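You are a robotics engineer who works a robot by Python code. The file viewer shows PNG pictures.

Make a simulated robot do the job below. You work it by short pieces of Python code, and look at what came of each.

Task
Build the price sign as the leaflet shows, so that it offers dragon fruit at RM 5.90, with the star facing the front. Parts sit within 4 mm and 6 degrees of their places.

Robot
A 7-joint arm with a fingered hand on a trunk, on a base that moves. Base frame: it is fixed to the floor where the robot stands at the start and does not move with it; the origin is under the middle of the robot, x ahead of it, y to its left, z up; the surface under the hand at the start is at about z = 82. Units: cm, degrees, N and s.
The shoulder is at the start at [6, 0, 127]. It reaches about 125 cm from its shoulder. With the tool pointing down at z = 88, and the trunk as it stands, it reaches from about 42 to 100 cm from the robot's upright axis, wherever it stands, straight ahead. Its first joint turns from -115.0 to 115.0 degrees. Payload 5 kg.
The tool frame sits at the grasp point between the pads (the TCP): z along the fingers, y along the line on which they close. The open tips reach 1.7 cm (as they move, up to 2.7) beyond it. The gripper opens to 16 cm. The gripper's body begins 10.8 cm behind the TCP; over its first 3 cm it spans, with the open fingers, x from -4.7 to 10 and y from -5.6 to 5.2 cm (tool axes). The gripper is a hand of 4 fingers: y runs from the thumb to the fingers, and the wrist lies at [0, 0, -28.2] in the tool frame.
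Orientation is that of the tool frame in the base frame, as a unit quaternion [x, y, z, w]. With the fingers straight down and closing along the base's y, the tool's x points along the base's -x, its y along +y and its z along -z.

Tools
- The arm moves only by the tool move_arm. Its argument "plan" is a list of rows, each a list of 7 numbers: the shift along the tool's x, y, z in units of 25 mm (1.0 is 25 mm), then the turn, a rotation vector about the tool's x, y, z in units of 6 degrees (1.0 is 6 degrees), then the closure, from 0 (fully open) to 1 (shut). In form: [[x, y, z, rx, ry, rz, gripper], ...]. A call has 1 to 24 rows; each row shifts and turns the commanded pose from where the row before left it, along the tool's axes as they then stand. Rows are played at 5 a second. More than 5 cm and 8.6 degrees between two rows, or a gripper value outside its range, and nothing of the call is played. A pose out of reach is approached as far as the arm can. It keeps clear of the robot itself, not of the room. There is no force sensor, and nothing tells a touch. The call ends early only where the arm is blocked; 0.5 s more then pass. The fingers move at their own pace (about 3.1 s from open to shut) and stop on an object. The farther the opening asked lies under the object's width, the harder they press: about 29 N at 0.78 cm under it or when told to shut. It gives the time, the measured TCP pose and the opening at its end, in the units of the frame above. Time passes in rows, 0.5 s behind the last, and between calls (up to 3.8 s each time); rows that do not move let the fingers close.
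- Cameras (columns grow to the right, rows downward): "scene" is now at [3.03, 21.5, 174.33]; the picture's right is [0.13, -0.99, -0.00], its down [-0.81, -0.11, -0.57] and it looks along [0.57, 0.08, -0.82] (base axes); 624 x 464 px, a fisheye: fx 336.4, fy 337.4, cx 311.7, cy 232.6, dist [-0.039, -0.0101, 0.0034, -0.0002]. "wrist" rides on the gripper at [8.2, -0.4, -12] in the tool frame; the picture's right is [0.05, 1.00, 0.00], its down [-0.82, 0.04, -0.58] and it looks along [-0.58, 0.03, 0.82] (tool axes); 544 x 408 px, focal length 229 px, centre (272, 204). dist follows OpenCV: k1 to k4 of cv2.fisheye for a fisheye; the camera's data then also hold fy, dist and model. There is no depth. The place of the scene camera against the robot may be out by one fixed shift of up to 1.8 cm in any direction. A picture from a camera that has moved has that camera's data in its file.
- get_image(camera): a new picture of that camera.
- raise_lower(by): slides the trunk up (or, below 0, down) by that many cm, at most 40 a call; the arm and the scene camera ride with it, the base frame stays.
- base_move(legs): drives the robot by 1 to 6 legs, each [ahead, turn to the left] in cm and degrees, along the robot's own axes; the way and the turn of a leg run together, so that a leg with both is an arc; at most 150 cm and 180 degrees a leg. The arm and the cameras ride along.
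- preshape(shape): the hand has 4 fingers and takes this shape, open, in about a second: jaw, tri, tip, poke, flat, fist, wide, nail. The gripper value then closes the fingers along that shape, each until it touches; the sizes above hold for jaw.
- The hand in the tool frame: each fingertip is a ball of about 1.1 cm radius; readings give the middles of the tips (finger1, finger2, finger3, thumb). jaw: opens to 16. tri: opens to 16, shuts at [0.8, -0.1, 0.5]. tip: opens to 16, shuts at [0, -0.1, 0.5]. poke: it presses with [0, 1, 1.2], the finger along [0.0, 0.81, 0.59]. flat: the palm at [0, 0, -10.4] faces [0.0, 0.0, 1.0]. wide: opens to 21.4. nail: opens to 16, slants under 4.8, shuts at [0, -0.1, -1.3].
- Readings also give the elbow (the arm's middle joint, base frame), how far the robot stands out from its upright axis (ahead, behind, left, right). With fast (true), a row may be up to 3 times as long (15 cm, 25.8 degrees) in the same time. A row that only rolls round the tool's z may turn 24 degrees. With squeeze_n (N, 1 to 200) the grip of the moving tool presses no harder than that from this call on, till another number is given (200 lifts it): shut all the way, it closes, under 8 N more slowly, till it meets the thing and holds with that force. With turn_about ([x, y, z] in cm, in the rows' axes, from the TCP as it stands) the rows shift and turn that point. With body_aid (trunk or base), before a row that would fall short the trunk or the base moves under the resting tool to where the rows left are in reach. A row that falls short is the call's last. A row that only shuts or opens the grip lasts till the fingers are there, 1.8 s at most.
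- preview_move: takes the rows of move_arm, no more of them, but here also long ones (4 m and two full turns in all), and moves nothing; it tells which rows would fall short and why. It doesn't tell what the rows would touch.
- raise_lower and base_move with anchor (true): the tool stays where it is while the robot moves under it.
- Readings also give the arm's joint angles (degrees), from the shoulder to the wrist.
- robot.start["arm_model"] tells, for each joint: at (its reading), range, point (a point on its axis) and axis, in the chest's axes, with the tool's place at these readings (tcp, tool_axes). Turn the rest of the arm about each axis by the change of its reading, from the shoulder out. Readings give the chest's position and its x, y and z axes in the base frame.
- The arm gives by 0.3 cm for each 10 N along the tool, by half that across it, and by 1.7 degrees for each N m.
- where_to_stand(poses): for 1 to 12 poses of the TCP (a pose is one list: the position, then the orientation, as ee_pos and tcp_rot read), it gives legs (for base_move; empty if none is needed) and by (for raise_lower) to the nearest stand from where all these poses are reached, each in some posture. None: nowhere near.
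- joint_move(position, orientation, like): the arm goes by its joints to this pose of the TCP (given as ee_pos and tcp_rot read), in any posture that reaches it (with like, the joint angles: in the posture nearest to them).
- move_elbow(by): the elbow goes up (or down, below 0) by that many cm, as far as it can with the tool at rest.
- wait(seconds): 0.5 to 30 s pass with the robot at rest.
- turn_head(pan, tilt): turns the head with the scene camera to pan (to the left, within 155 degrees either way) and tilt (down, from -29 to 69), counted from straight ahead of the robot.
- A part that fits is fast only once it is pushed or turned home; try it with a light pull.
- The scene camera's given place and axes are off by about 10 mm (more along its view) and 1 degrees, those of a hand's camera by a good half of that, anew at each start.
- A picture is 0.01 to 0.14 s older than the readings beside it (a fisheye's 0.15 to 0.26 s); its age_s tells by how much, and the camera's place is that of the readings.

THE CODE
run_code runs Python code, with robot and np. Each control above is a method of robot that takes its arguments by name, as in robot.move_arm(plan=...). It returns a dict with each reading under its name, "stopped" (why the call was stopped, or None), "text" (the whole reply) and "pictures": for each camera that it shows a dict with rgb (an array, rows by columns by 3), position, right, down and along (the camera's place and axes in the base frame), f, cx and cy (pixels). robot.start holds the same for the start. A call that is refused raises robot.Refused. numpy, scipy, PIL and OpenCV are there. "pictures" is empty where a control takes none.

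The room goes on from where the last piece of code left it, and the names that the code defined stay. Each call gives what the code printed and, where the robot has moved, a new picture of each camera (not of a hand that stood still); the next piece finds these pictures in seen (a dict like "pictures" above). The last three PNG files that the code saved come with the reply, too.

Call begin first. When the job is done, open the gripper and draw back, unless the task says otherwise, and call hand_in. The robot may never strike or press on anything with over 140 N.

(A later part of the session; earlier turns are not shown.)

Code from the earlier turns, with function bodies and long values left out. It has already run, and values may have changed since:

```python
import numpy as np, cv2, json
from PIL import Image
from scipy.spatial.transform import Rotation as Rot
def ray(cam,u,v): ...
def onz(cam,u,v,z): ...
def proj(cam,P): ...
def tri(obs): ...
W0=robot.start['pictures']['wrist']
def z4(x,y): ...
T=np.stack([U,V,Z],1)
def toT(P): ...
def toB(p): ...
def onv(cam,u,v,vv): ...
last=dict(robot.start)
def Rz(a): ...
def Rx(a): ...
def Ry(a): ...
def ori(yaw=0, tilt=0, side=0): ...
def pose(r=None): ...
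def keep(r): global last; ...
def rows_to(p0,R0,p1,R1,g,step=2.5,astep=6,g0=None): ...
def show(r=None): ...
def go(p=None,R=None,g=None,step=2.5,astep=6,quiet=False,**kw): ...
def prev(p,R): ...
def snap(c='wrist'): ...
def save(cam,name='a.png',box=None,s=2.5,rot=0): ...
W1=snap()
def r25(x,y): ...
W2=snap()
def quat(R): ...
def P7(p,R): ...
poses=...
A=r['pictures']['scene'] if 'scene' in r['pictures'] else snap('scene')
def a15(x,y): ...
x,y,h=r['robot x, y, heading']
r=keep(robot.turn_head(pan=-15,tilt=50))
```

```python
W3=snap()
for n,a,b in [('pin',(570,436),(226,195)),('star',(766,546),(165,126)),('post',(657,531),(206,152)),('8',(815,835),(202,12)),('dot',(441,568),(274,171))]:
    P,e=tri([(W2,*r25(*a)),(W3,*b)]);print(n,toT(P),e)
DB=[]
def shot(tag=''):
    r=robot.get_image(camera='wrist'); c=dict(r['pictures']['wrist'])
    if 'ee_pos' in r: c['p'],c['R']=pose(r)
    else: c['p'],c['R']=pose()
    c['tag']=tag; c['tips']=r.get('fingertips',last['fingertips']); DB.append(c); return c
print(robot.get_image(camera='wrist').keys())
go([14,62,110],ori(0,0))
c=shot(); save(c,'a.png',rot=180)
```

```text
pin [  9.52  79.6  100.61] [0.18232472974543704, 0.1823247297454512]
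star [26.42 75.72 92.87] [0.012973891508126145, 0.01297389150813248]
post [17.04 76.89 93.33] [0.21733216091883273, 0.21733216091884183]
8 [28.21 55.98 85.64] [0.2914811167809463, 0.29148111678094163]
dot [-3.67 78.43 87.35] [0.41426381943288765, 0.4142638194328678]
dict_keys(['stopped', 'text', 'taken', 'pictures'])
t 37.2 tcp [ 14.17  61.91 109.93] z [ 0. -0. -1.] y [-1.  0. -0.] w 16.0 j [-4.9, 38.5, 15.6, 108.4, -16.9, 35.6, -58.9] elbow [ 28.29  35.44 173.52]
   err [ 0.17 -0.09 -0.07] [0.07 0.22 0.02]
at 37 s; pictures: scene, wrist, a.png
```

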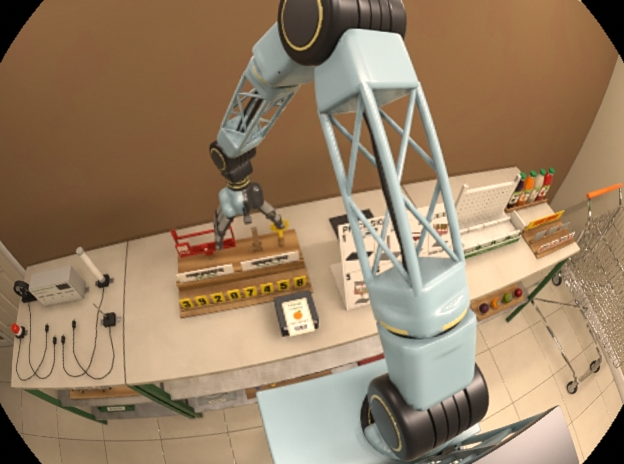

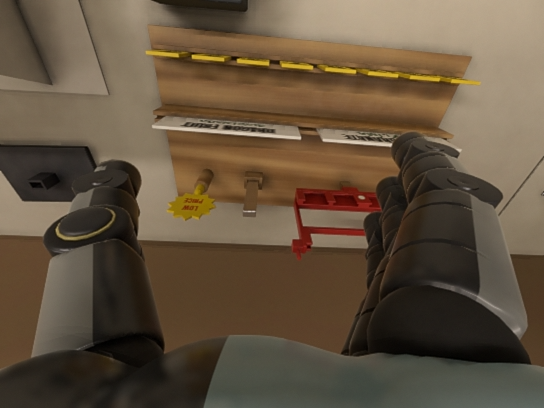

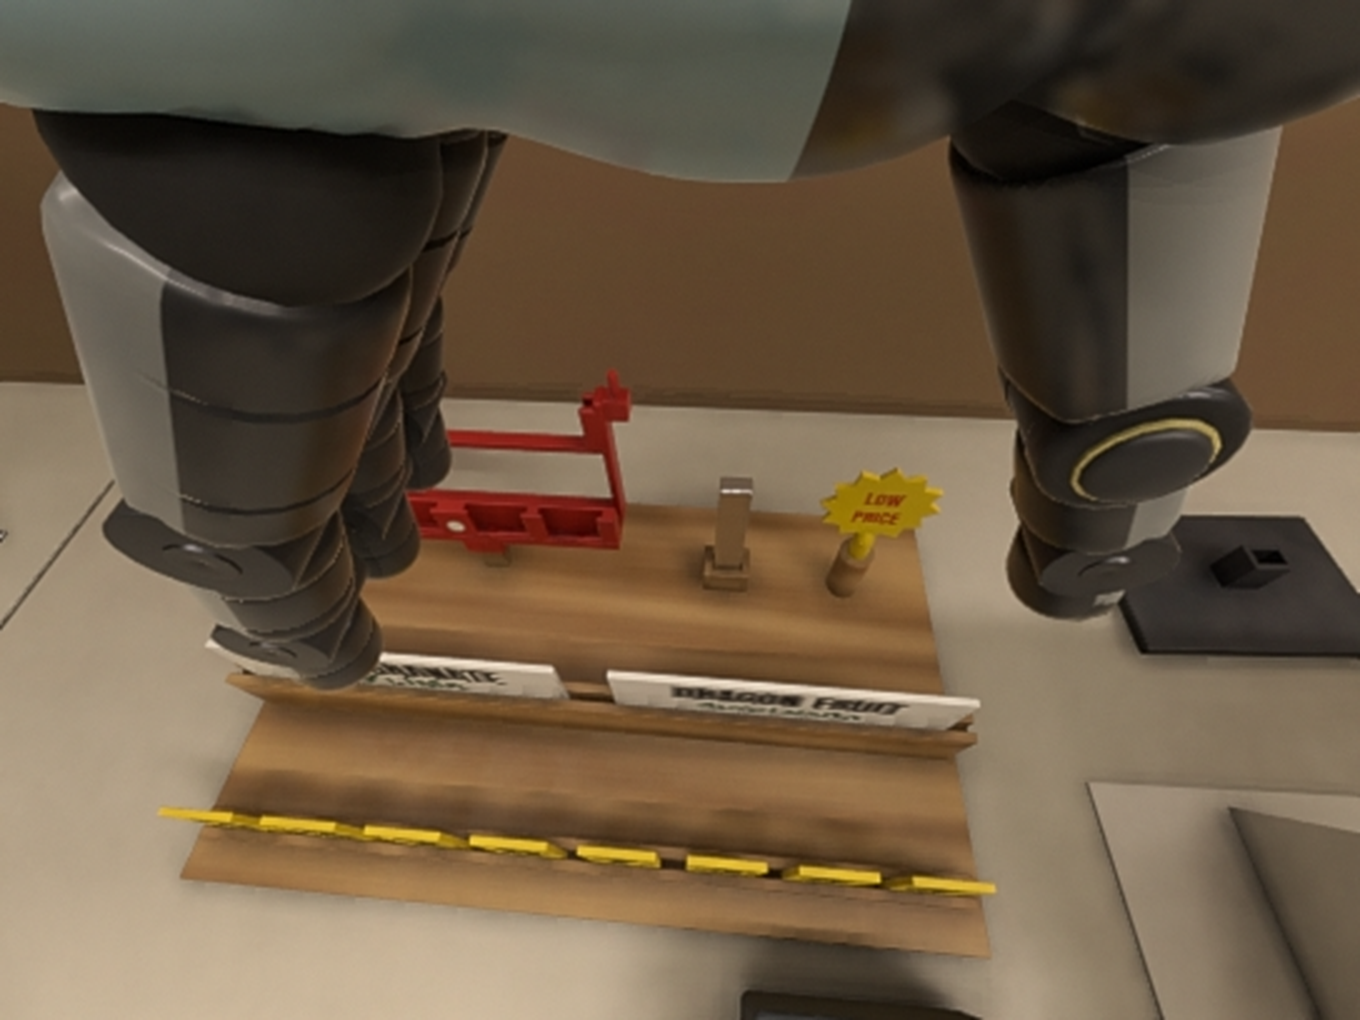

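```python
def camT(c): # camera pose in counter frame
    return toT(c['position']),T.T@np.stack([c['right'],c['down'],c['along']],1)
def rel(c):
    o,Rc=camT(c); return c['R'].T@(o-c['p']),c['R'].T@Rc
go([45,42,120],ori(0,0))
CAL=[]
tgt=np.array([61,50,95.])
def look_at(tgt,R,dist):
    a=R@np.array([-0.5766,0.029,0.8165]); o=tgt-a*dist
    return o-R@np.array([8.2,-0.4,-12])
n=np.array([0,-.857,.515])
views=[(0,25,0,32),(0,0,0,30),(45,15,0,34),(90,15,0,36),(90,35,0,36),(0,45,0,32),(-45,15,0,34),(-80,20,0,36)]
for y,t,s,d in views:
    R=ori(y,t,s); p=look_at(tgt,R,d)
    cl=min((p+R@np.array(q)-np.array([0,42.5,82.5]))@n for q in [(3,9,1),(-3,9,1),(0,-9.3,1),(10,0,-12)])
    print(y,t,p,'clear',round(cl,1))
```

```text
t 40.9 tcp [ 44.93  42.22 119.74] z [ 0.  0. -1.] y [-1. -0. -0.] w 16.0 j [35.0, 12.5, 19.6, 136.1, -7.8, 32.2, -99.4] elbow [ 40.    14.58 184.81]
   err [-0.07  0.22 -0.26] [-0.11  0.03 -0.24]
0 25 [ 61.53  34.74 103.47] clear 14.9
0 0 [ 61.47  40.9  107.5 ] clear 11.2
45 15 [ 69.48  38.53 108.24] clear 11.4
90 15 [ 73.56  46.12 111.97] clear 4.9
90 35 [ 73.56  40.55 109.62] clear 10.9
0 45 [61.53 32.76 97.74] clear 14.5
-45 15 [ 53.35  37.73 108.03] clear 10.6
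-80 20 [ 48.75  41.41 110.38] clear 8.6
at 41 s; pictures: scene, wrist
```

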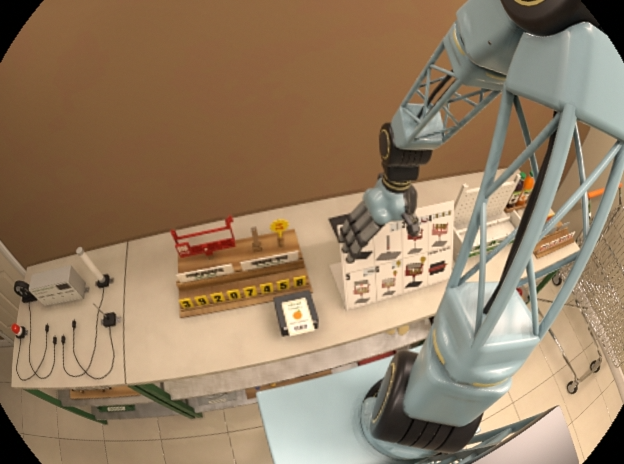

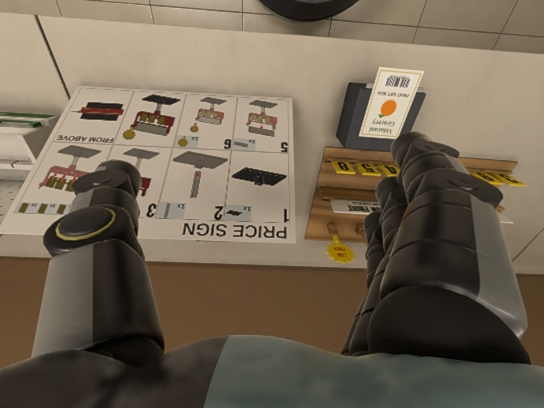

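```python
CAL.append(shot('cal'))
views=[(0,0,0,30),(0,25,0,30),(45,15,0,34),(85,20,0,38),(45,15,15,36),(0,10,0,36),(-45,15,0,34),(-80,20,0,36),(-30,10,-15,36)]
for y,t,s,d in views:
    R=ori(y,t,s); p=look_at(tgt,R,d)
    r=go(p,R,step=3.5,astep=8)
    if r.get('stopped'): break
    keep(robot.wait(seconds=0.5))
    CAL.append(shot('cal'))
ims=[cv2.resize(c['rgb'],(408,306)) for c in CAL]
while len(ims)%4: ims.append(ims[0]*0)
Image.fromarray(np.vstack([np.hstack(ims[i:i+4]) for i in range(0,len(ims),4)])).save('a.png')
for c in CAL:
    t_,R_=rel(c); print(t_,Rot.from_matrix(R_).as_rotvec(degrees=True))
```

```text
t 42.6 tcp [ 61.64  40.77 107.51] z [-0.01 -0.   -1.  ] y [-1.    0.01  0.01] w 16.0 j [46.7, 31.4, 11.6, 129.3, -16.6, 21.0, -110.8] elbow [ 53.16  22.42 177.48]
   err [ 0.17 -0.13  0.02] [ 0.15 -0.29  0.38]
t 44.3 tcp [ 61.46  36.37 102.66] z [-0.01  0.42 -0.91] y [-1.   -0.    0.01] w 16.0 j [72.7, 39.3, 22.6, 143.7, -24.6, -15.9, -122.1] elbow [ 65.32  13.11 172.86]
   err [-0.01 -0.1   0.18] [ 0.27 -0.31 -0.2 ]
t 46.4 tcp [ 69.5   38.68 108.29] z [ 0.    0.26 -0.97] y [-0.7  -0.69 -0.19] w 16.0 j [83.6, 36.5, 37.8, 131.5, -48.3, 12.7, -142.3] elbow [ 64.11   7.4  174.91]
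   err [0.03 0.15 0.05] [-0.13  0.29 -0.48]
t 49.1 tcp [ 74.63  43.03 112.52] z [-0.    0.34 -0.94] y [-0.09 -0.94 -0.34] w 16.0 j [102.2, 50.5, 63.4, 123.6, -64.9, 30.4, -172.0] elbow [ 72.16  -3.28 166.9 ]
   err [-0.09  0.   -0.19] [ 0.19 -0.28  0.04]
t 52.1 tcp [ 66.33  37.29 111.52] z [ 0.25  0.26 -0.93] y [-0.64 -0.68 -0.36] w 16.0 j [87.1, 32.6, 49.6, 142.8, -109.2, 24.5, -77.8] elbow [ 61.26   6.17 177.32]
   err [ 0.1  -0.07 -0.02] [-0.14  0.1   0.22]
t 54.7 tcp [ 61.55  34.56 110.14] z [ 0.    0.17 -0.99] y [-1.   -0.01 -0.  ] w 16.0 j [91.7, 35.0, 52.4, 140.8, -67.3, 21.6, -72.3] elbow [ 63.47   3.92 176.27]
   err [-0.1  -0.06  0.19] [ 0.16  0.16 -0.36]
t 57.2 tcp [ 53.44  37.94 107.91] z [ 0.    0.25 -0.97] y [-0.71  0.68  0.18] w 16.0 j [75.8, 33.6, 44.4, 146.6, -106.4, 14.1, 21.5] elbow [ 61.13  12.   176.85]
   err [ 0.09  0.21 -0.12] [0.31 0.07 0.01]
t 58.3 tcp [ 52.97  38.31 108.24] z [-0.01  0.26 -0.97] y [-0.66  0.72  0.2 ] w 16.0 j [76.2, 33.6, 45.6, 146.5, -105.1, 14.2, 24.3] elbow [ 61.11  11.63 176.86]
   err [ 4.23 -3.1  -2.14] [  4.58   9.12 -30.  ]
t 60.5 tcp [ 59.18  35.87 111.12] z [-0.26  0.18 -0.95] y [-0.81  0.49  0.31] w 16.0 j [101.7, 46.7, 63.4, 134.7, -45.3, 33.1, -64.0] elbow [ 70.02  -2.55 169.56]
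   err [-0.22 -0.08 -0.03] [-0.18 -0.14 -0.09]
[  8.11  -0.37 -12.23] [-28.12 -26.78  84.06]
[  8.18  -0.72 -12.1 ] [-28.15 -26.67  83.97]
[  8.3   -0.52 -11.98] [-28.09 -26.81  83.98]
[  8.3   -0.43 -12.01] [-28.14 -26.56  84.04]
[  8.28  -0.39 -12.11] [-28.06 -26.74  84.09]
[  8.04  -0.42 -11.97] [-28.15 -26.87  83.98]
[  8.24  -0.39 -12.05] [-28.08 -26.69  84.28]
[  8.27  -0.55 -12.09] [-28.06 -26.58  84.19]
[  8.11  -0.52 -11.98] [-27.97 -26.65  84.18]
[  8.14  -0.4  -12.18] [-28.23 -26.8   84.03]
at 61 s; pictures: scene, wrist, a.png
```

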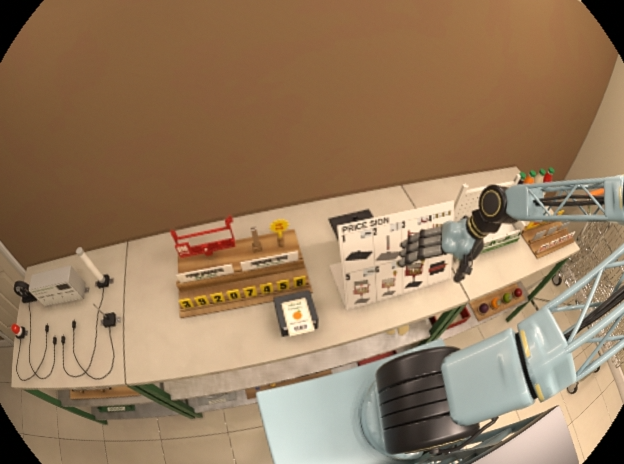

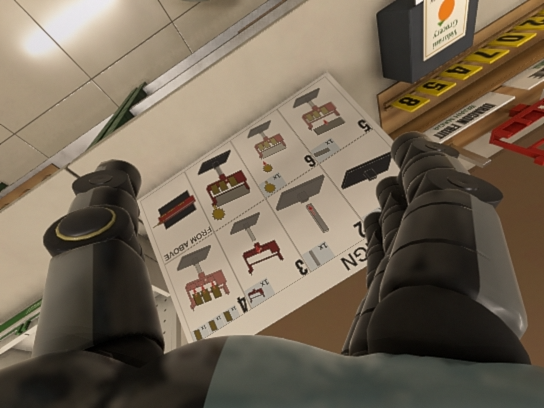

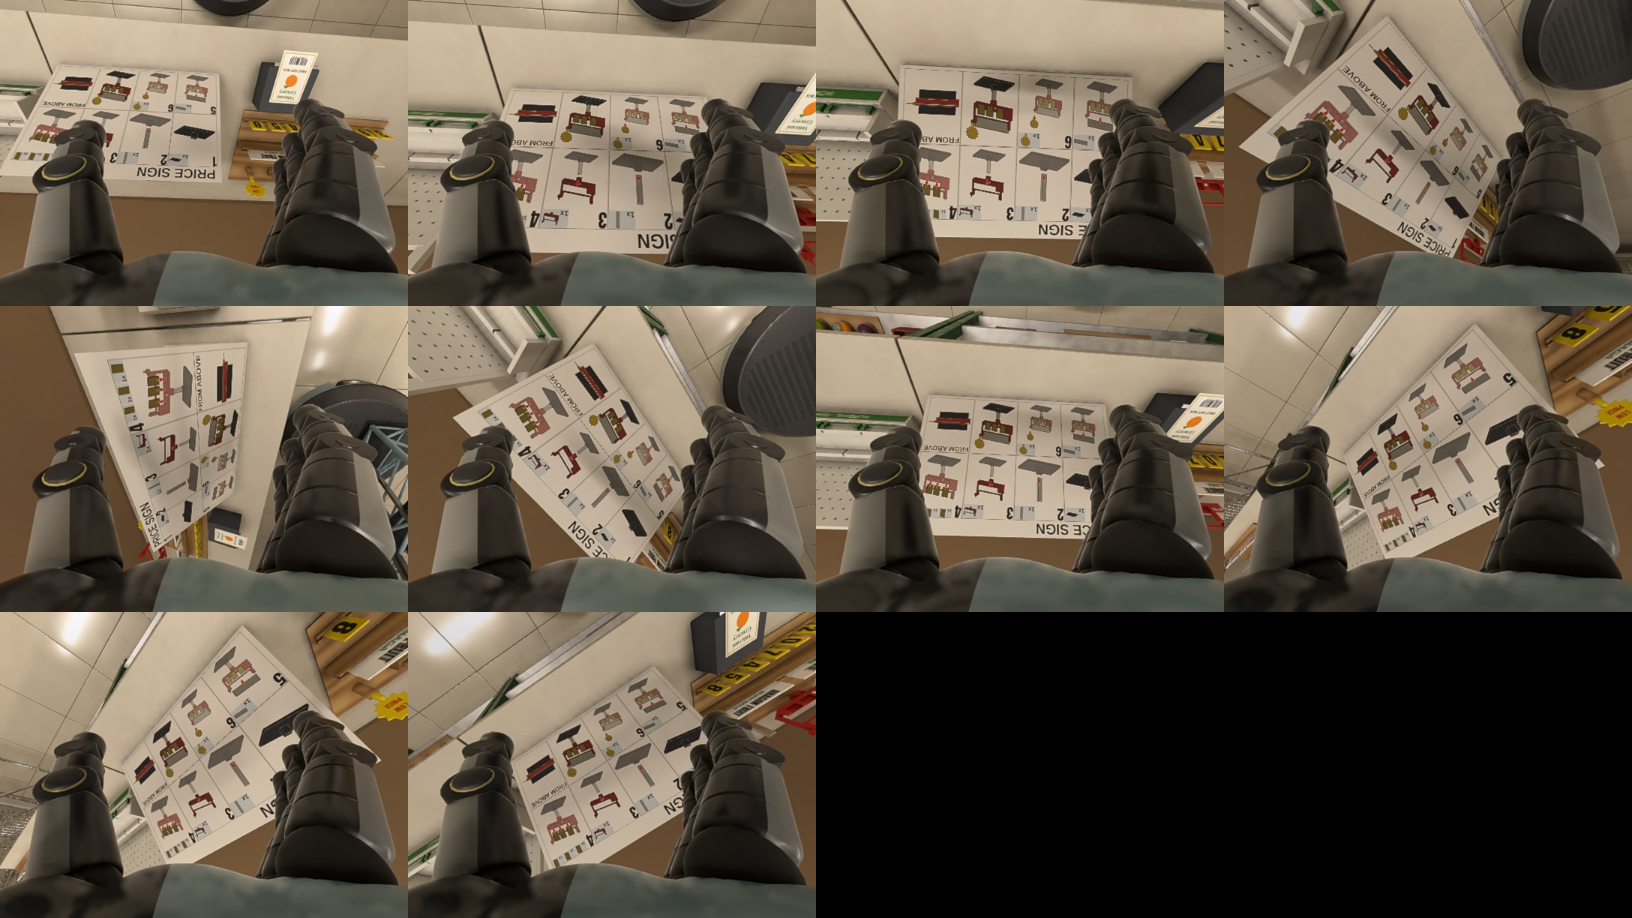

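```python
from scipy.optimize import least_squares
hm=np.ones((408,544),np.uint8)
cv2.fillPoly(hm,[np.array([(0,408),(0,358),(26,350),(38,230),(68,172),(98,154),(146,156),(146,250),(166,340),(230,328),(338,346),(358,290),(360,205),(388,150),(395,126),(430,126),(470,150),(508,190),(532,330),(544,358),(544,408)])],0)
def pin(Rc,o,P,f=228.7,cx=272,cy=204):
    Q=(np.atleast_2d(P)-o)@Rc
    return np.stack([f*Q[:,0]/Q[:,2]+cx,f*Q[:,1]/Q[:,2]+cy],1)
def warp(c,o,Rc,O,e1,e2,w,h,res,f=228.7,mask=hm,color=False):
    xs=(np.arange(w)-w/2)*res; ys=-(np.arange(h)-h/2)*res
    X,Y=np.meshgrid(xs,ys); P=O+X[...,None]*e1+Y[...,None]*e2
    uv=pin(Rc,o,P.reshape(-1,3),f).reshape(h,w,2).astype(np.float32)
    src=c['rgb'] if color else cv2.cvtColor(c['rgb'],cv2.COLOR_RGB2GRAY).astype(np.float32)
    im=cv2.remap(src,uv[...,0],uv[...,1],cv2.INTER_CUBIC)
    m=cv2.remap(mask,uv[...,0],uv[...,1],cv2.INTER_NEAREST)
    return im,m,uv
O=np.array([61.5,50,95.]);e1=np.array([1,0,0.]);e2=np.array([0,.515,.857])
poses=[camT(c) for c in CAL]
def match(poses,O,e1,e2,srch,f=228.7):
    Ws=[warp(c,o,Rc,O,e1,e2,500,380,0.1,f) for c,(o,Rc) in zip(CAL,poses)]
    obs=[];pts=[];h=14
    used=np.zeros((380,500),np.uint8)
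    for ref in (2,6,0):
        im,m,_=Ws[ref]
        mm=cv2.erode(m,np.ones((2*h+5,2*h+5),np.uint8)); mm[:55]=0;mm[-55:]=0;mm[:,:55]=0;mm[:,-55:]=0; mm[used>0]=0
        cs=cv2.goodFeaturesToTrack(cv2.GaussianBlur(im,(0,0),1.5),120,0.05,14,mask=mm,blockSize=15)
        if cs is None: continue
        for x,y in cs[:,0].astype(int):
            cv2.circle(used,(int(x),int(y)),14,1,-1)
            t=cv2.GaussianBlur(im,(0,0),1.0)[y-h:y+h+1,x-h:x+h+1]; oo=[]
            for i,(im2,m2,uv) in enumerate(Ws):
                sub=im2[y-h-srch:y+h+srch+1,x-h-srch:x+h+srch+1]
                rr=cv2.matchTemplate(sub,t,cv2.TM_CCOEFF_NORMED); _,mx,_,(a,b)=cv2.minMaxLoc(rr)
                if mx<0.85 or a in(0,2*srch) or b in(0,2*srch): continue
                xx,yy=x+a-srch,y+b-srch
                if m2[yy-h:yy+h+1,xx-h:xx+h+1].min()==0: continue
                dx=.5*(rr[b,a-1]-rr[b,a+1])/(rr[b,a-1]-2*mx+rr[b,a+1]);dy=.5*(rr[b-1,a]-rr[b+1,a])/(rr[b-1,a]-2*mx+rr[b+1,a])
                P=O+(xx+dx-250)*.1*e1-(yy+dy-190)*.1*e2
                oo.append((i,*pin(poses[i][1],poses[i][0],P,f)[0]))
            if len(oo)>=4:
                obs+=[(len(pts),)+q for q in oo]; pts.append([(x-250)*.1,-(y-190)*.1])
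    return np.array(obs),np.array(pts),Ws
obs,pts,Ws=match(poses,O,e1,e2,24)
print(len(pts),np.bincount(obs[:,1].astype(int)))
def bundle(obs,pts,base,sp=0.1,sr=0.1,freef=False):
    N=len(base);pi=obs[:,0].astype(int);ci=obs[:,1].astype(int)
    def unpack(x):
        Rp=Rot.from_rotvec([x[6],0,x[7]]).as_matrix(); a,b=Rp@e1,Rp@e2; OO=O+np.cross(a,b)*x[8]
        d=x[10:10+6*N].reshape(N,6);ps=[]
        for (o,Rc),dd in zip(base,d):
            ps.append((o+Rc@x[:3]+dd[:3],Rot.from_rotvec(np.radians(dd[3:])).as_matrix()@Rc@Rot.from_rotvec(np.radians(x[3:6])).as_matrix()))
        q=x[10+6*N:].reshape(-1,2)
        return ps,OO,a,b,OO+q[:,:1]*a+q[:,1:]*b,d,228.7+x[9]
    def res(x):
        ps,OO,a,b,P,d,f=unpack(x); r=np.zeros((len(obs),2))
        for i,(o,Rc) in enumerate(ps):
            k=ci==i; r[k]=pin(Rc,o,P[pi[k]],f)-obs[k,2:]
        return np.concatenate([r.ravel()/0.25,(d[:,:3]/sp).ravel(),(d[:,3:]/sr).ravel(),x[:3]/0.5,x[3:6]/0.6,[x[9]/(3 if freef else 0.01)]])
    x0=np.concatenate([np.zeros(10+6*N),pts.ravel()])
    s=least_squares(res,x0,loss='soft_l1',f_scale=2,x_scale='jac',max_nfev=40)
    cov=np.linalg.pinv(s.jac.T@s.jac)
    print('mount',s.x[:6],'sd',np.sqrt(np.diag(cov))[:6],'df',s.x[9],'rms px',np.median(np.abs(res(s.x)[:2*len(obs)]))*.25*1.48)
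    return s.x,unpack(s.x)
x,(ps,O2,a2,b2,P,d,f)=bundle(obs,pts,poses)
obs,pts,Ws=match(ps,O2,a2,b2,6); O,e1,e2=O2,a2,b2
print(len(pts),np.bincount(obs[:,1].astype(int)))
x,(ps,O2,a2,b2,P,d,f)=bundle(obs,pts,poses)
print(d)
```

```text
117 [ 87  73  87  99  86 105 106 106 107 104]
mount [ 0.6   0.69 -0.36  0.43  0.79 -0.09] sd [0.08 0.12 0.26 0.06 0.1  0.17] df 0.00022887282501587574 rms px 0.0608063328072933
114 [ 86  74  86  98 110 103 103 108 108 107]
mount [ 0.61  0.68 -0.36  0.44  0.79 -0.09] sd [0.08 0.12 0.26 0.06 0.1  0.17] df 0.00015324878147264908 rms px 0.03554907562454957
[[ 0.03 -0.06  0.01  0.03  0.08 -0.07]
 [-0.02  0.03 -0.04  0.01  0.06  0.01]
 [-0.02 -0.03 -0.02 -0.01 -0.02  0.06]
 [ 0.01  0.    0.01  0.08 -0.01 -0.06]
 [-0.02  0.03  0.07 -0.02  0.01  0.01]
 [ 0.01 -0.15  0.08 -0.05 -0.02 -0.01]
 [-0.03  0.06 -0.07  0.01 -0.09 -0.02]
 [ 0.04  0.05  0.02  0.04 -0.03  0.03]
 [-0.1  -0.    0.07 -0.02 -0.05  0.03]
 [ 0.12  0.04 -0.12 -0.1   0.06  0.02]]
at 61 s; pictures: none, as the robot has not moved
```

```python
tn=np.mean([rel(c)[0] for c in CAL],0); Rn=Rot.from_matrix([rel(c)[1] for c in CAL]).mean().as_matrix()
print(tn,Rn)
poses2=[(c['p']+c['R']@tn,c['R']@Rn) for c in CAL]
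x2,(ps2,_,_,_,_,d2,_)=bundle(obs,pts,poses2); print(d2.std(0),d.std(0))
def avg(a,b,w=.5): return (a[0]*(1-w)+b[0]*w,Rot.from_matrix([a[1],b[1]]).mean([1-w,w]).as_matrix())
x3,(ps3,_,_,_,_,d3,_)=bundle(obs,pts,[avg(a,b) for a,b in zip(poses,poses2)],0.05,0.05); print(d3.std(0))
x4,_=bundle(obs,pts,[avg(a,b) for a,b in zip(poses,poses2)],0.05,0.05,True)
MX=x3[:6].copy()
def mount(): return tn+Rn@MX[:3],Rn@Rot.from_rotvec(np.radians(MX[3:])).as_matrix()
tm,Rm=mount(); print(tm)
def tipsoverlay(c,name,s=3):
    im=cv2.resize(c['rgb'],None,fx=s,fy=s,interpolation=cv2.INTER_CUBIC)
    im=np.clip((im/255.)**0.6*255,0,255).astype(np.uint8)
    tm,Rm=mount()
    for q in c['tips']:
        q=np.array(q); a=q-tm; dist=np.linalg.norm(a); a/=dist; b=np.cross(a,[0,0,1]);b/=np.linalg.norm(b);cc=np.cross(a,b)
        rr=1.1/np.sqrt(1-(1.1/dist)**2)
        ring=[q+rr*(b*np.cos(t)+cc*np.sin(t)) for t in np.linspace(0,6.283,40)]
        uv=(pin(Rm,tm,np.array(ring))+.5)*s-.5
        cv2.polylines(im,[np.round(uv).astype(np.int32)],True,(0,255,0),1)
    Image.fromarray(im).save(name)
tipsoverlay(CAL[2],'a.png')
```

```text
[  8.2   -0.47 -12.07] [[ 0.05 -0.82 -0.58]
 [ 1.    0.04  0.03]
 [ 0.   -0.58  0.82]]
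mount [ 0.59  0.86 -0.3   0.47  0.82 -0.21] sd [0.08 0.11 0.26 0.06 0.1  0.17] df 0.00012437285746587763 rms px 0.03708061388948408
[0.07 0.05 0.05 0.04 0.05 0.08] [0.05 0.06 0.06 0.05 0.05 0.04]
mount [ 0.58  0.82 -0.42  0.45  0.83 -0.17] sd [0.05 0.07 0.15 0.04 0.07 0.11] df 0.00026605343575182756 rms px 0.04055253576943528
[0.03 0.04 0.04 0.01 0.02 0.04]
mount [ 0.58  0.8  -0.46  0.43  0.83 -0.17] sd [0.05 0.07 0.15 0.04 0.07 0.11] df 0.39972150968646736 rms px 0.04018380100816444
[  7.81   0.14 -12.89]
at 61 s; pictures: a.png
```

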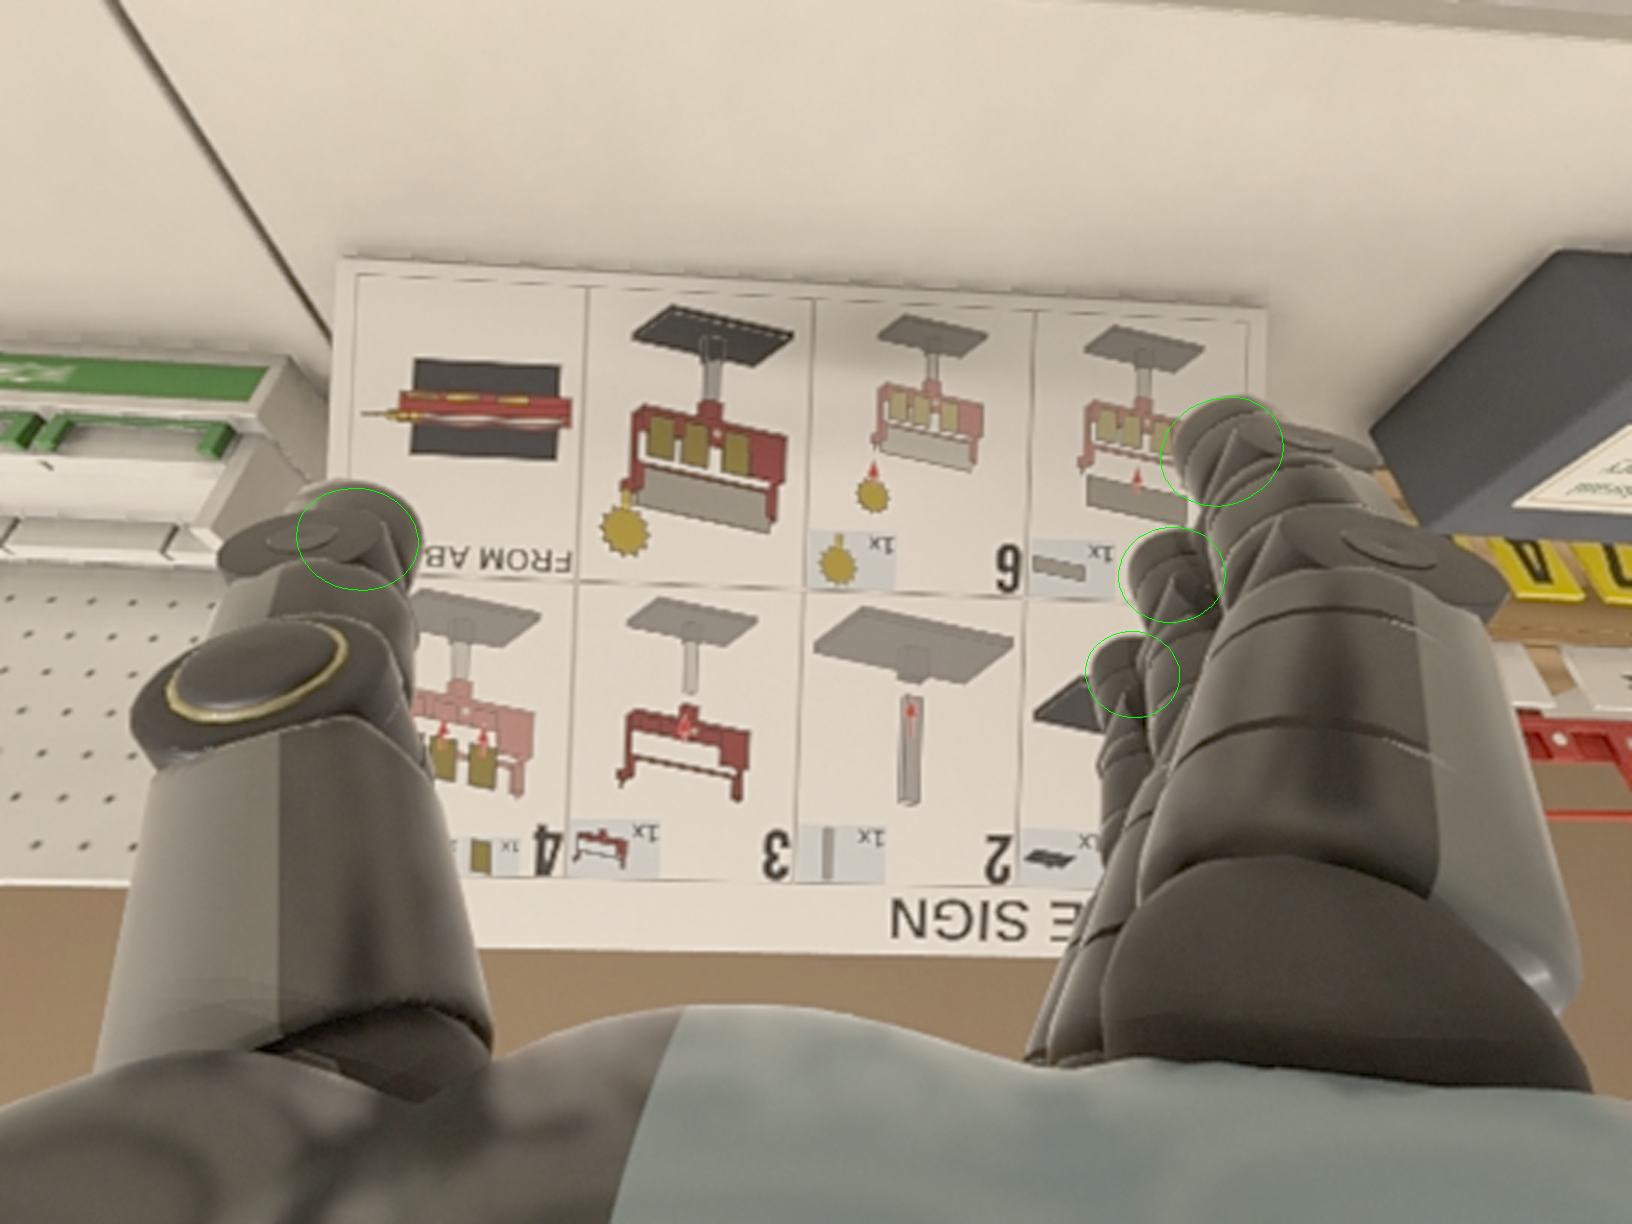

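```python
def fix(c):
    o,Rc=camT(c); Rt=Rc@Rn.T; pt=o-Rt@tn
    pt,Rt=avg((pt,Rt),(c['p'],c['R']))
    tm,Rm=mount()
    c['tp'],c['tR']=pt,Rt; c['o'],c['Rc']=pt+Rt@tm,Rt@Rm
    return c
def shot(tag=''):
    r=robot.get_image(camera='wrist'); c=dict(r['pictures']['wrist'])
    c['p'],c['R']=pose(); c['tag']=tag; c['tips']=last['fingertips']; c['id']=len(DB); DB.append(c); return fix(c)
for i,c in enumerate(DB): fix(c); c['id']=i
def wray(c,u,v):
    d=c['Rc']@np.array([(u-272)/228.7,(v-204)/228.7,1]); return c['o'],d/np.linalg.norm(d)
def wtri(obs):
    A=np.zeros((3,3));b=np.zeros(3);rs=[]
    for c,u,v in obs:
        o,d=wray(c,u,v);M=np.eye(3)-np.outer(d,d);A+=M;b+=M@o;rs.append((o,d))
    P=np.linalg.solve(A,b)
    return P,np.array([np.linalg.norm(np.cross(P-o,d)) for o,d in rs])
def won(c,u,v,ax,val):
    o,d=wray(c,u,v); return o+d*(val-o[ax])/d[ax]
def wp(c,P): return pin(c['Rc'],c['o'],np.array(P,float))
ones=np.ones((408,544),np.uint8)
def ortho(c,O,e1,e2,w,h,res,gamma=1.0,grid=1.0,label=True):
    # picture of camera c laid on a plane, with cm ticks
    O=np.array(O,float);e1=np.array(e1,float);e2=np.array(e2,float)
    W,H=int(w/res),int(h/res)
    im,_,_=warp(c,c['o'],c['Rc'],O,e1,e2,W,H,res,mask=ones,color=True)
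    im=np.ascontiguousarray(np.clip((im/255.)**gamma*255,0,255).astype(np.uint8))
    if grid:
        a0,b0=O@e1,O@e2; ov=im.copy()
        for a in np.arange(np.ceil((a0-w/2)/grid)*grid,a0+w/2,grid):
            x=int(round((a-a0)/res+W/2)); cv2.line(ov,(x,0),(x,H),(0,255,255),1)
            if label: cv2.putText(im,'%g'%a,(x+2,12),0,0.4,(0,255,255),1);cv2.putText(ov,'%g'%a,(x+2,12),0,0.4,(0,255,255),1)
        for b in np.arange(np.ceil((b0-h/2)/grid)*grid,b0+h/2,grid):
            y=int(round(-(b-b0)/res+H/2)); cv2.line(ov,(0,y),(W,y),(0,255,255),1)
            if label: cv2.putText(im,'%g'%b,(2,y-2),0,0.4,(0,255,255),1);cv2.putText(ov,'%g'%b,(2,y-2),0,0.4,(0,255,255),1)
        im=cv2.addWeighted(im,.75,ov,.25,0)
    return im
def sheet(ims,name='a.png',cols=2):
    h=max(i.shape[0] for i in ims);w=max(i.shape[1] for i in ims)
    ims=[np.pad(i,((0,h-i.shape[0]+4),(0,w-i.shape[1]+4),(0,0))) for i in ims]
    while len(ims)%cols: ims.append(ims[0]*0)
    Image.fromarray(np.vstack([np.hstack(ims[i:i+cols]) for i in range(0,len(ims),cols)])).save(name)
def big(c,s=2,gamma=0.8):
    im=cv2.resize(c['rgb'][::-1,::-1],None,fx=s,fy=s,interpolation=cv2.INTER_CUBIC)
    return np.clip((im/255.)**gamma*255,0,255).astype(np.uint8)
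go([58,45,122],ori(0,0),step=3.5,astep=8)
go([56,78,120],ori(0,0),step=3.5)
go([56,79,103],ori(0,0))
B1=shot('base'); sheet([big(B1,2.5,0.6)],cols=1)
```

```text
t 62.5 tcp [ 58.08  44.92 122.09] z [ 0.  0. -1.] y [-1.  0. -0.] w 16.0 j [87.6, 37.6, 72.5, 124.8, -47.2, 52.9, -76.4] elbow [ 63.76   6.73 175.76]
   err [ 0.08 -0.08  0.09] [-0.04  0.25  0.02]
t 65.0 tcp [ 56.24  78.04 119.87] z [-0.01 -0.   -1.  ] y [-1.    0.    0.01] w 16.0 j [47.7, 59.8, 58.2, 75.7, -50.4, 71.6, -77.4] elbow [ 62.74  34.06 159.9 ]
   err [ 0.24  0.04 -0.13] [ 0.   -0.36  0.12]
t 66.9 tcp [ 55.68  79.31 103.07] z [-0.  0. -1.] y [-1.  0.  0.] w 16.0 j [44.2, 70.6, 52.0, 74.9, -57.3, 61.7, -74.4] elbow [ 63.22  38.32 150.68]
   err [-0.32  0.31  0.07] [-0.07 -0.22  0.12]
at 67 s; pictures: scene, wrist, a.png
```

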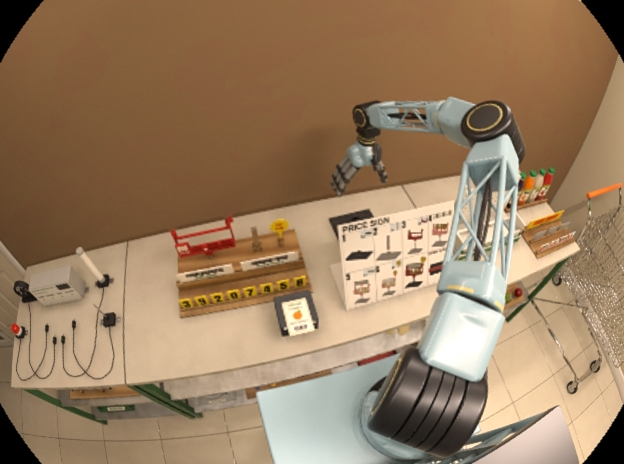

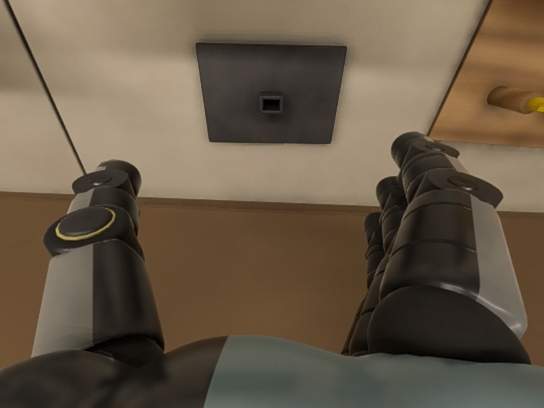

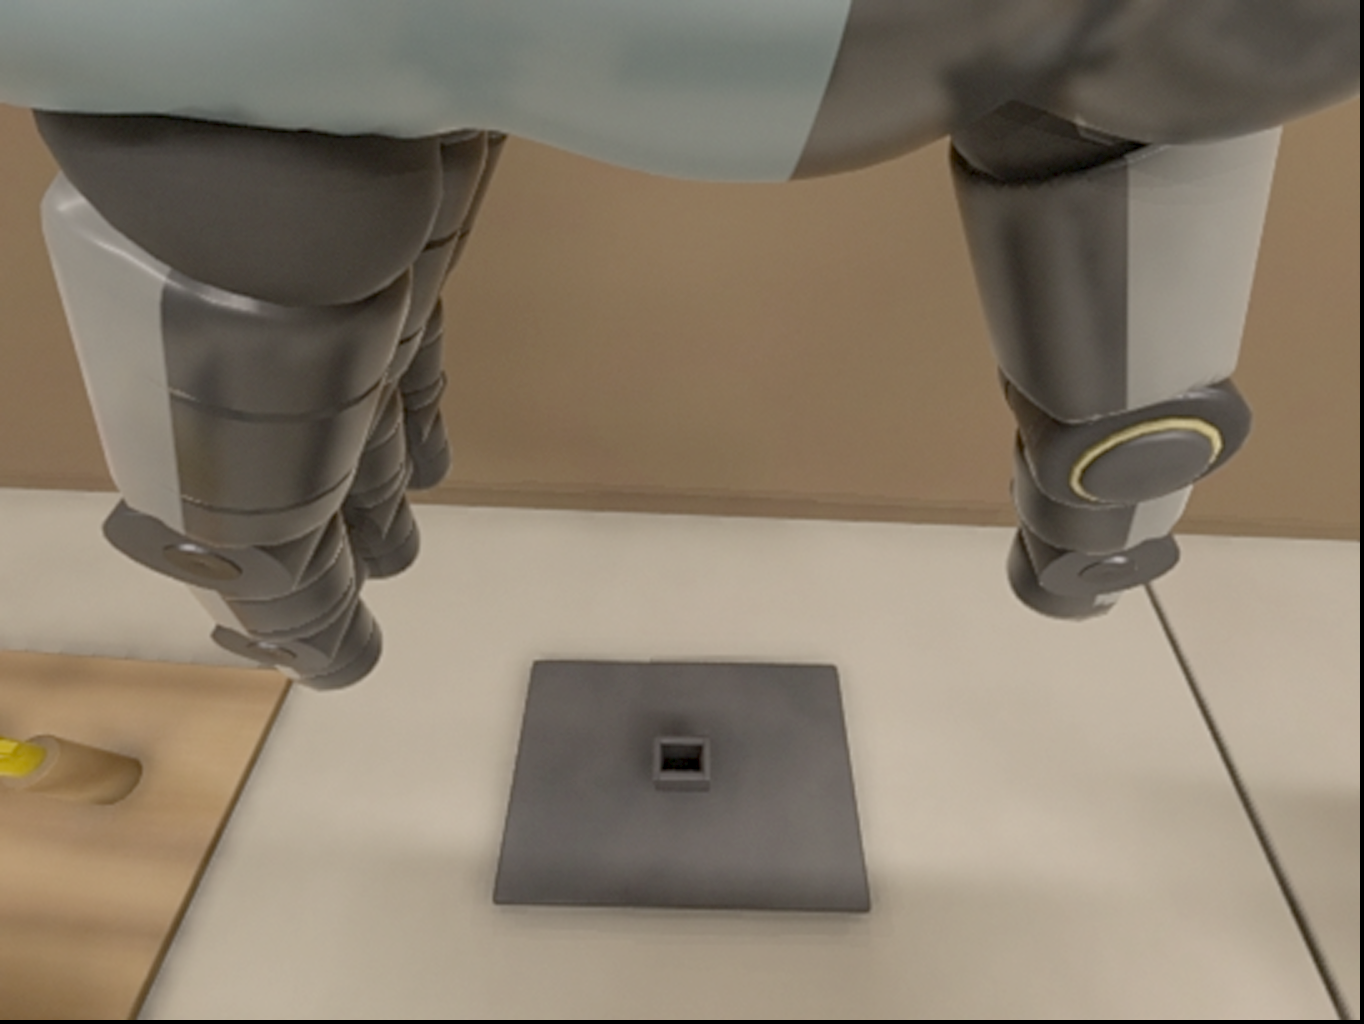

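```python
go([56,80,91],ori(0,0)); B2=shot('base')
go([56,80,96],ori(0,0))
go([50,80,94],ori(-60,0)); B3=shot('base')
go([56,80,96],ori(0,0))
go([61,79,94],ori(70,0)); B4=shot('base')
c0=won(B2,*wp(B2,[55.7,78,86])[0],2,86)
sheet([ortho(c,[55.7,78,86],[1,0,0],[0,1,0],10,10,0.015,0.5) for c in (B1,B2,B3,B4)])
```

```text
t 68.3 tcp [56.3  79.79 90.97] z [ 0. -0. -1.] y [-1.  0. -0.] w 16.0 j [41.3, 79.8, 48.1, 69.4, -61.8, 56.6, -74.4] elbow [ 62.76  40.91 143.08]
   err [ 0.3  -0.21 -0.03] [0.07 0.22 0.12]
t 69.3 tcp [56.02 80.35 96.11] z [ 0.01 -0.   -1.  ] y [-1.   -0.01 -0.01] w 16.0 j [42.2, 76.4, 50.2, 71.1, -60.7, 59.2, -74.7] elbow [ 63.13  39.97 146.09]
   err [0.02 0.35 0.11] [ 0.21  0.29 -0.35]
t 72.0 tcp [50.02 79.9  94.04] z [ 0.  0. -1.] y [-0.49  0.87  0.  ] w 16.0 j [34.8, 72.2, 39.8, 74.6, -51.2, 51.4, -12.4] elbow [ 57.96  42.71 148.88]
   err [ 0.02 -0.1   0.04] [0.   0.   0.36]
t 74.5 tcp [56.14 79.98 95.91] z [-0.01  0.   -1.  ] y [-1.   -0.01  0.01] w 16.0 j [42.5, 76.0, 49.6, 71.7, -59.6, 58.3, -75.2] elbow [ 63.19  39.99 146.15]
   err [ 0.14 -0.02 -0.09] [-0.14 -0.44 -0.35]
t 77.4 tcp [60.81 79.09 94.01] z [ 0.  0. -1.] y [-0.34 -0.94 -0.  ] w 16.0 j [47.6, 81.0, 56.5, 69.6, -68.1, 62.9, -146.0] elbow [ 66.74  37.48 141.71]
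   err [-0.19  0.09  0.01] [-0.07  0.22  0.13]
at 77 s; pictures: scene, wrist, a.png
```

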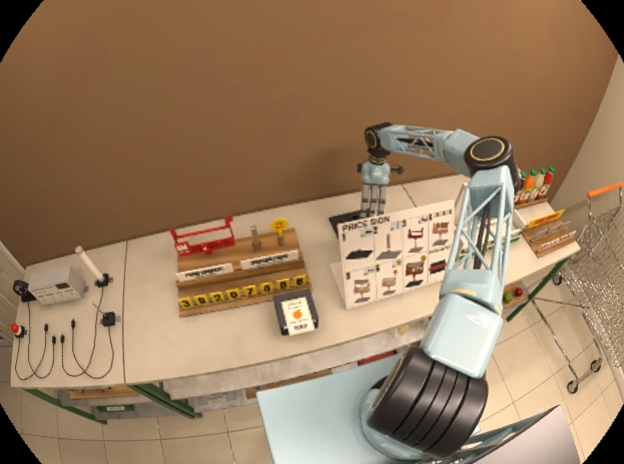

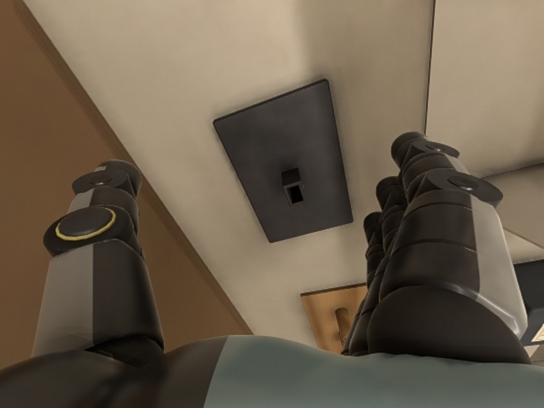

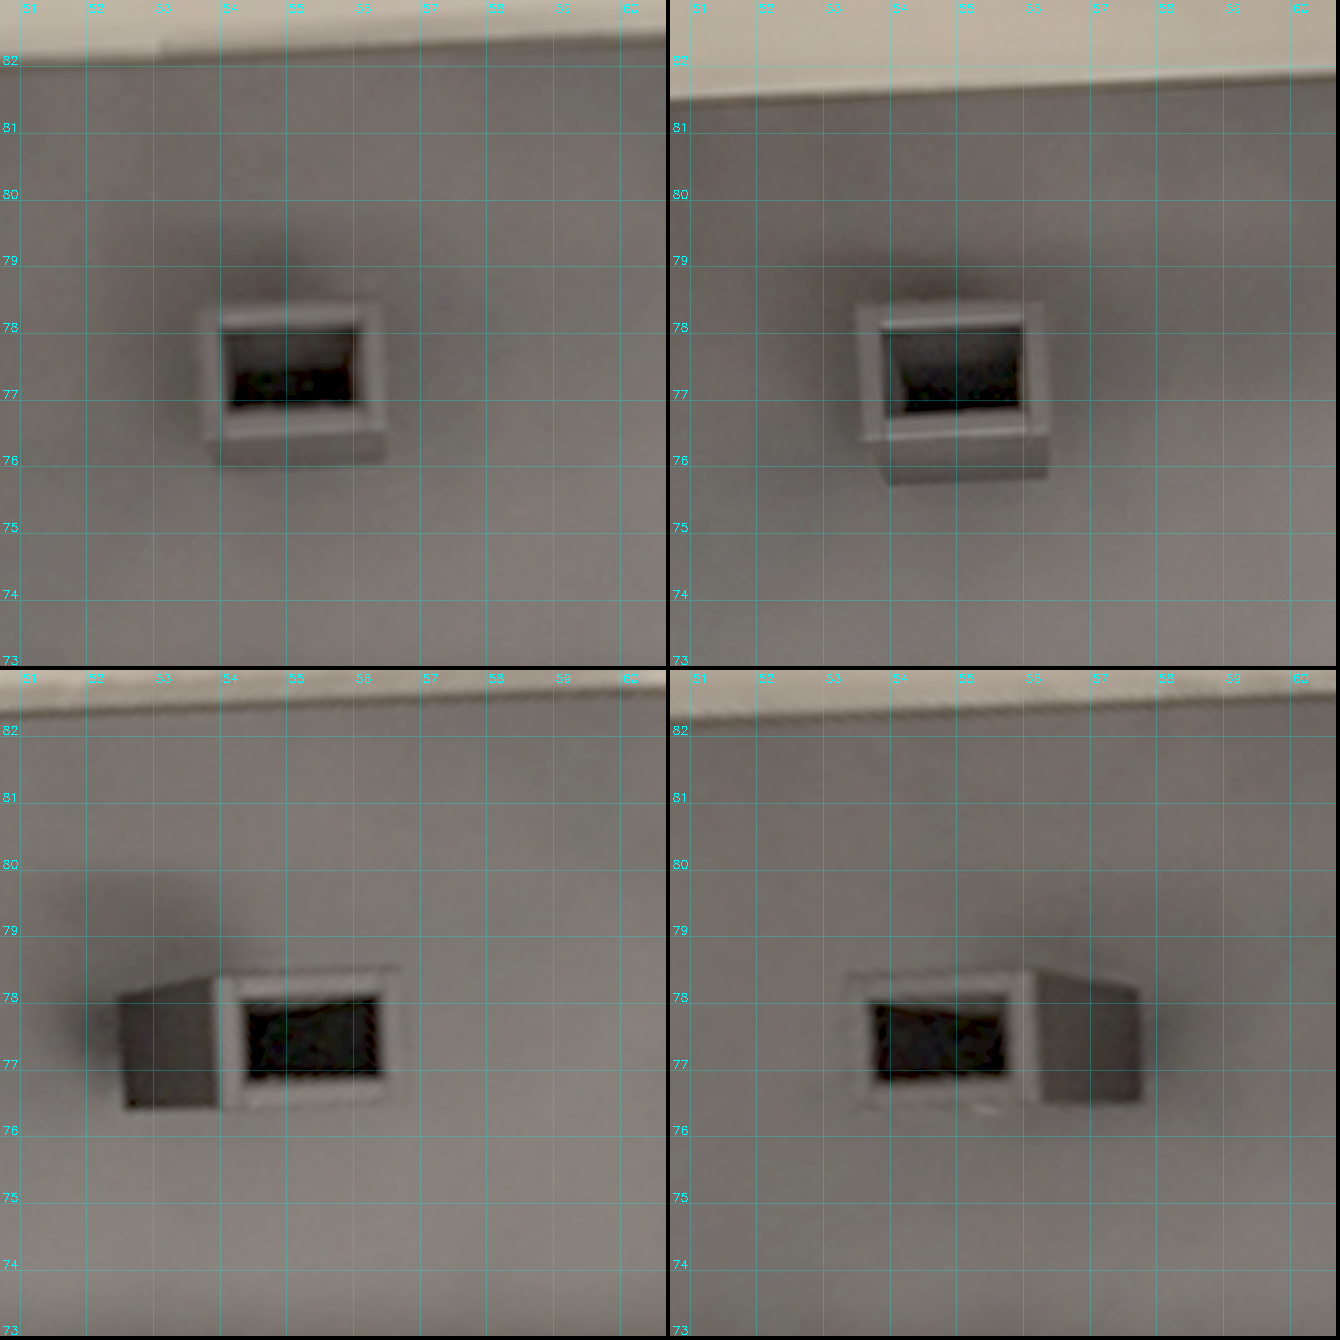

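```python
def oz(c,O,z,x,y,w,h,res): # pixel in ortho (horizontal plane) -> wrist pixel
    P=np.array([O[0]+(x-int(w/res)/2)*res,O[1]-(y-int(h/res)/2)*res,z]); return (c,*wp(c,P)[0])
O_=[55.7,78,86]
print(wtri([oz(B1,O_,86,291,366,10,10,.015),oz(B2,O_,86,953-670,369,10,10,.015),oz(B3,O_,86,312,1038-670,10,10,.015),oz(B4,O_,86,938-670,1039-670,10,10,.015)]))
go([56,79,106],ori(0,0),step=3.5,astep=8)
go([24,80,106],ori(0,0),step=3.5); C1=shot('rack')
go([17,84,106],ori(0,0)); C2=shot('rack')
go([2,85,106],ori(0,0)); C3=shot('rack')
go([-8,85,106],ori(0,0)); C4=shot('rack')
sheet([big(c,2,0.8)[300:] for c in (C1,C2,C3,C4)],cols=1)
```

```text
(array([55.05, 77.4 , 86.51]), array([0.03, 0.11, 0.06, 0.03]))
t 79.7 tcp [ 56.07  78.8  105.98] z [ 0. -0. -1.] y [-1. -0. -0.] w 16.0 j [44.6, 67.2, 51.4, 76.5, -54.8, 62.0, -75.3] elbow [ 63.34  37.16 153.59]
   err [ 0.07 -0.2  -0.02] [ 0.03  0.11 -0.13]
t 82.1 tcp [ 23.95  80.13 106.19] z [ 0. -0. -1.] y [-1.  0. -0.] w 16.0 j [23.0, 66.6, 52.3, 79.9, -56.2, 61.2, -50.2] elbow [ 47.58  45.53 154.46]
   err [-0.05  0.13  0.19] [0.07 0.22 0.02]
t 83.4 tcp [ 16.91  84.02 105.81] z [ 0.  0. -1.] y [-1.  0.  0.] w 16.0 j [14.5, 70.2, 51.4, 68.9, -54.2, 64.8, -51.0] elbow [ 41.14  48.59 151.44]
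   err [-0.09  0.02 -0.19] [0.   0.   0.12]
t 85.0 tcp [  2.11  84.78 106.17] z [ 0.  0. -1.] y [-1.  0.  0.] w 16.0 j [0.7, 74.4, 51.7, 56.1, -53.5, 69.7, -46.9] elbow [ 29.63  50.24 147.88]
   err [ 0.11 -0.22  0.17] [0.   0.   0.12]
t 86.4 tcp [ -7.9   85.12 106.07] z [-0.  0. -1.] y [-1.  0.  0.] w 16.0 j [-10.7, 79.8, 52.0, 40.3, -53.3, 75.1, -47.6] elbow [ 20.1   49.48 143.3 ]
   err [0.1  0.12 0.07] [-0.03 -0.11  0.12]
at 86 s; pictures: scene, wrist
```

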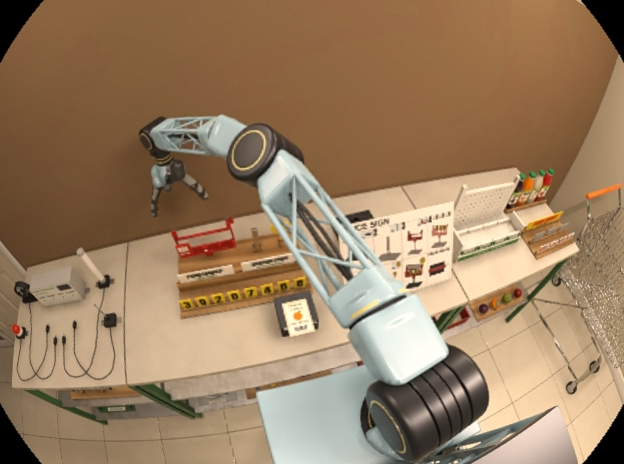

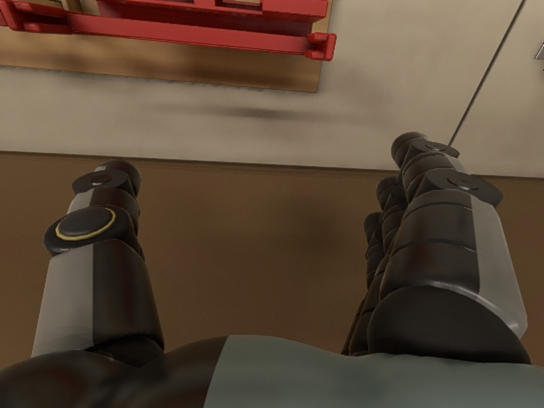

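```python
go([-2,81,106],ori(0,0)); C5=shot('rack')
go([-2,68,106],ori(0,20)); C6=shot('rack')
go([-2,71,98],ori(0,35)); C7=shot('rack')
go([6,71,98],ori(0,35)); C8=shot('rack')
go([21,71,98],ori(0,20)); C9=shot('rack')
sheet([big(c,2.5,0.8)[330:,200:1200] for c in (C5,C6,C7,C8)],'a.png',cols=2)
sheet([big(c,2.5,0.8)[330:,200:1200] for c in (C9,C1,C2,C3)],'b.png',cols=2)
```

```text
t 87.4 tcp [ -2.02  81.08 105.97] z [-0.  0. -1.] y [-1. -0.  0.] w 16.0 j [-0.4, 72.7, 52.0, 62.2, -54.5, 67.3, -40.8] elbow [ 28.53  49.87 149.3 ]
   err [-0.02  0.08 -0.03] [-0.18 -0.18 -0.13]
t 89.0 tcp [ -2.13  67.91 106.  ] z [-0.    0.34 -0.94] y [-1. -0.  0.] w 16.0 j [-1.9, 53.5, 40.5, 103.0, -79.9, 39.5, 2.2] elbow [ 28.54  43.45 163.91]
   err [-0.13 -0.09  0.  ] [-0.14 -0.22 -0.  ]
t 90.2 tcp [-2.03 71.04 98.22] z [ 0.    0.56 -0.83] y [-1.   -0.   -0.01] w 16.0 j [-9.4, 59.7, 30.5, 104.3, -114.0, 39.9, 35.4] elbow [ 22.95  45.35 158.82]
   err [-0.03  0.04  0.22] [ 0.68  0.36 -0.07]
t 91.4 tcp [ 6.1  70.9  97.68] z [-0.    0.58 -0.81] y [-1. -0.  0.] w 16.0 j [-2.5, 58.2, 29.4, 111.0, -125.8, 38.9, 42.6] elbow [ 28.59  45.65 160.28]
   err [ 0.1  -0.1  -0.32] [-0.47 -0.03 -0.07]
t 93.1 tcp [21.09 71.1  98.23] z [-0.01  0.35 -0.94] y [-1.    0.    0.01] w 16.0 j [3.8, 51.2, 18.1, 109.9, -91.3, 15.3, 3.9] elbow [ 33.77  42.67 165.42]
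   err [0.09 0.1  0.23] [-0.25 -0.57  0.05]
at 93 s; pictures: scene, wrist
```

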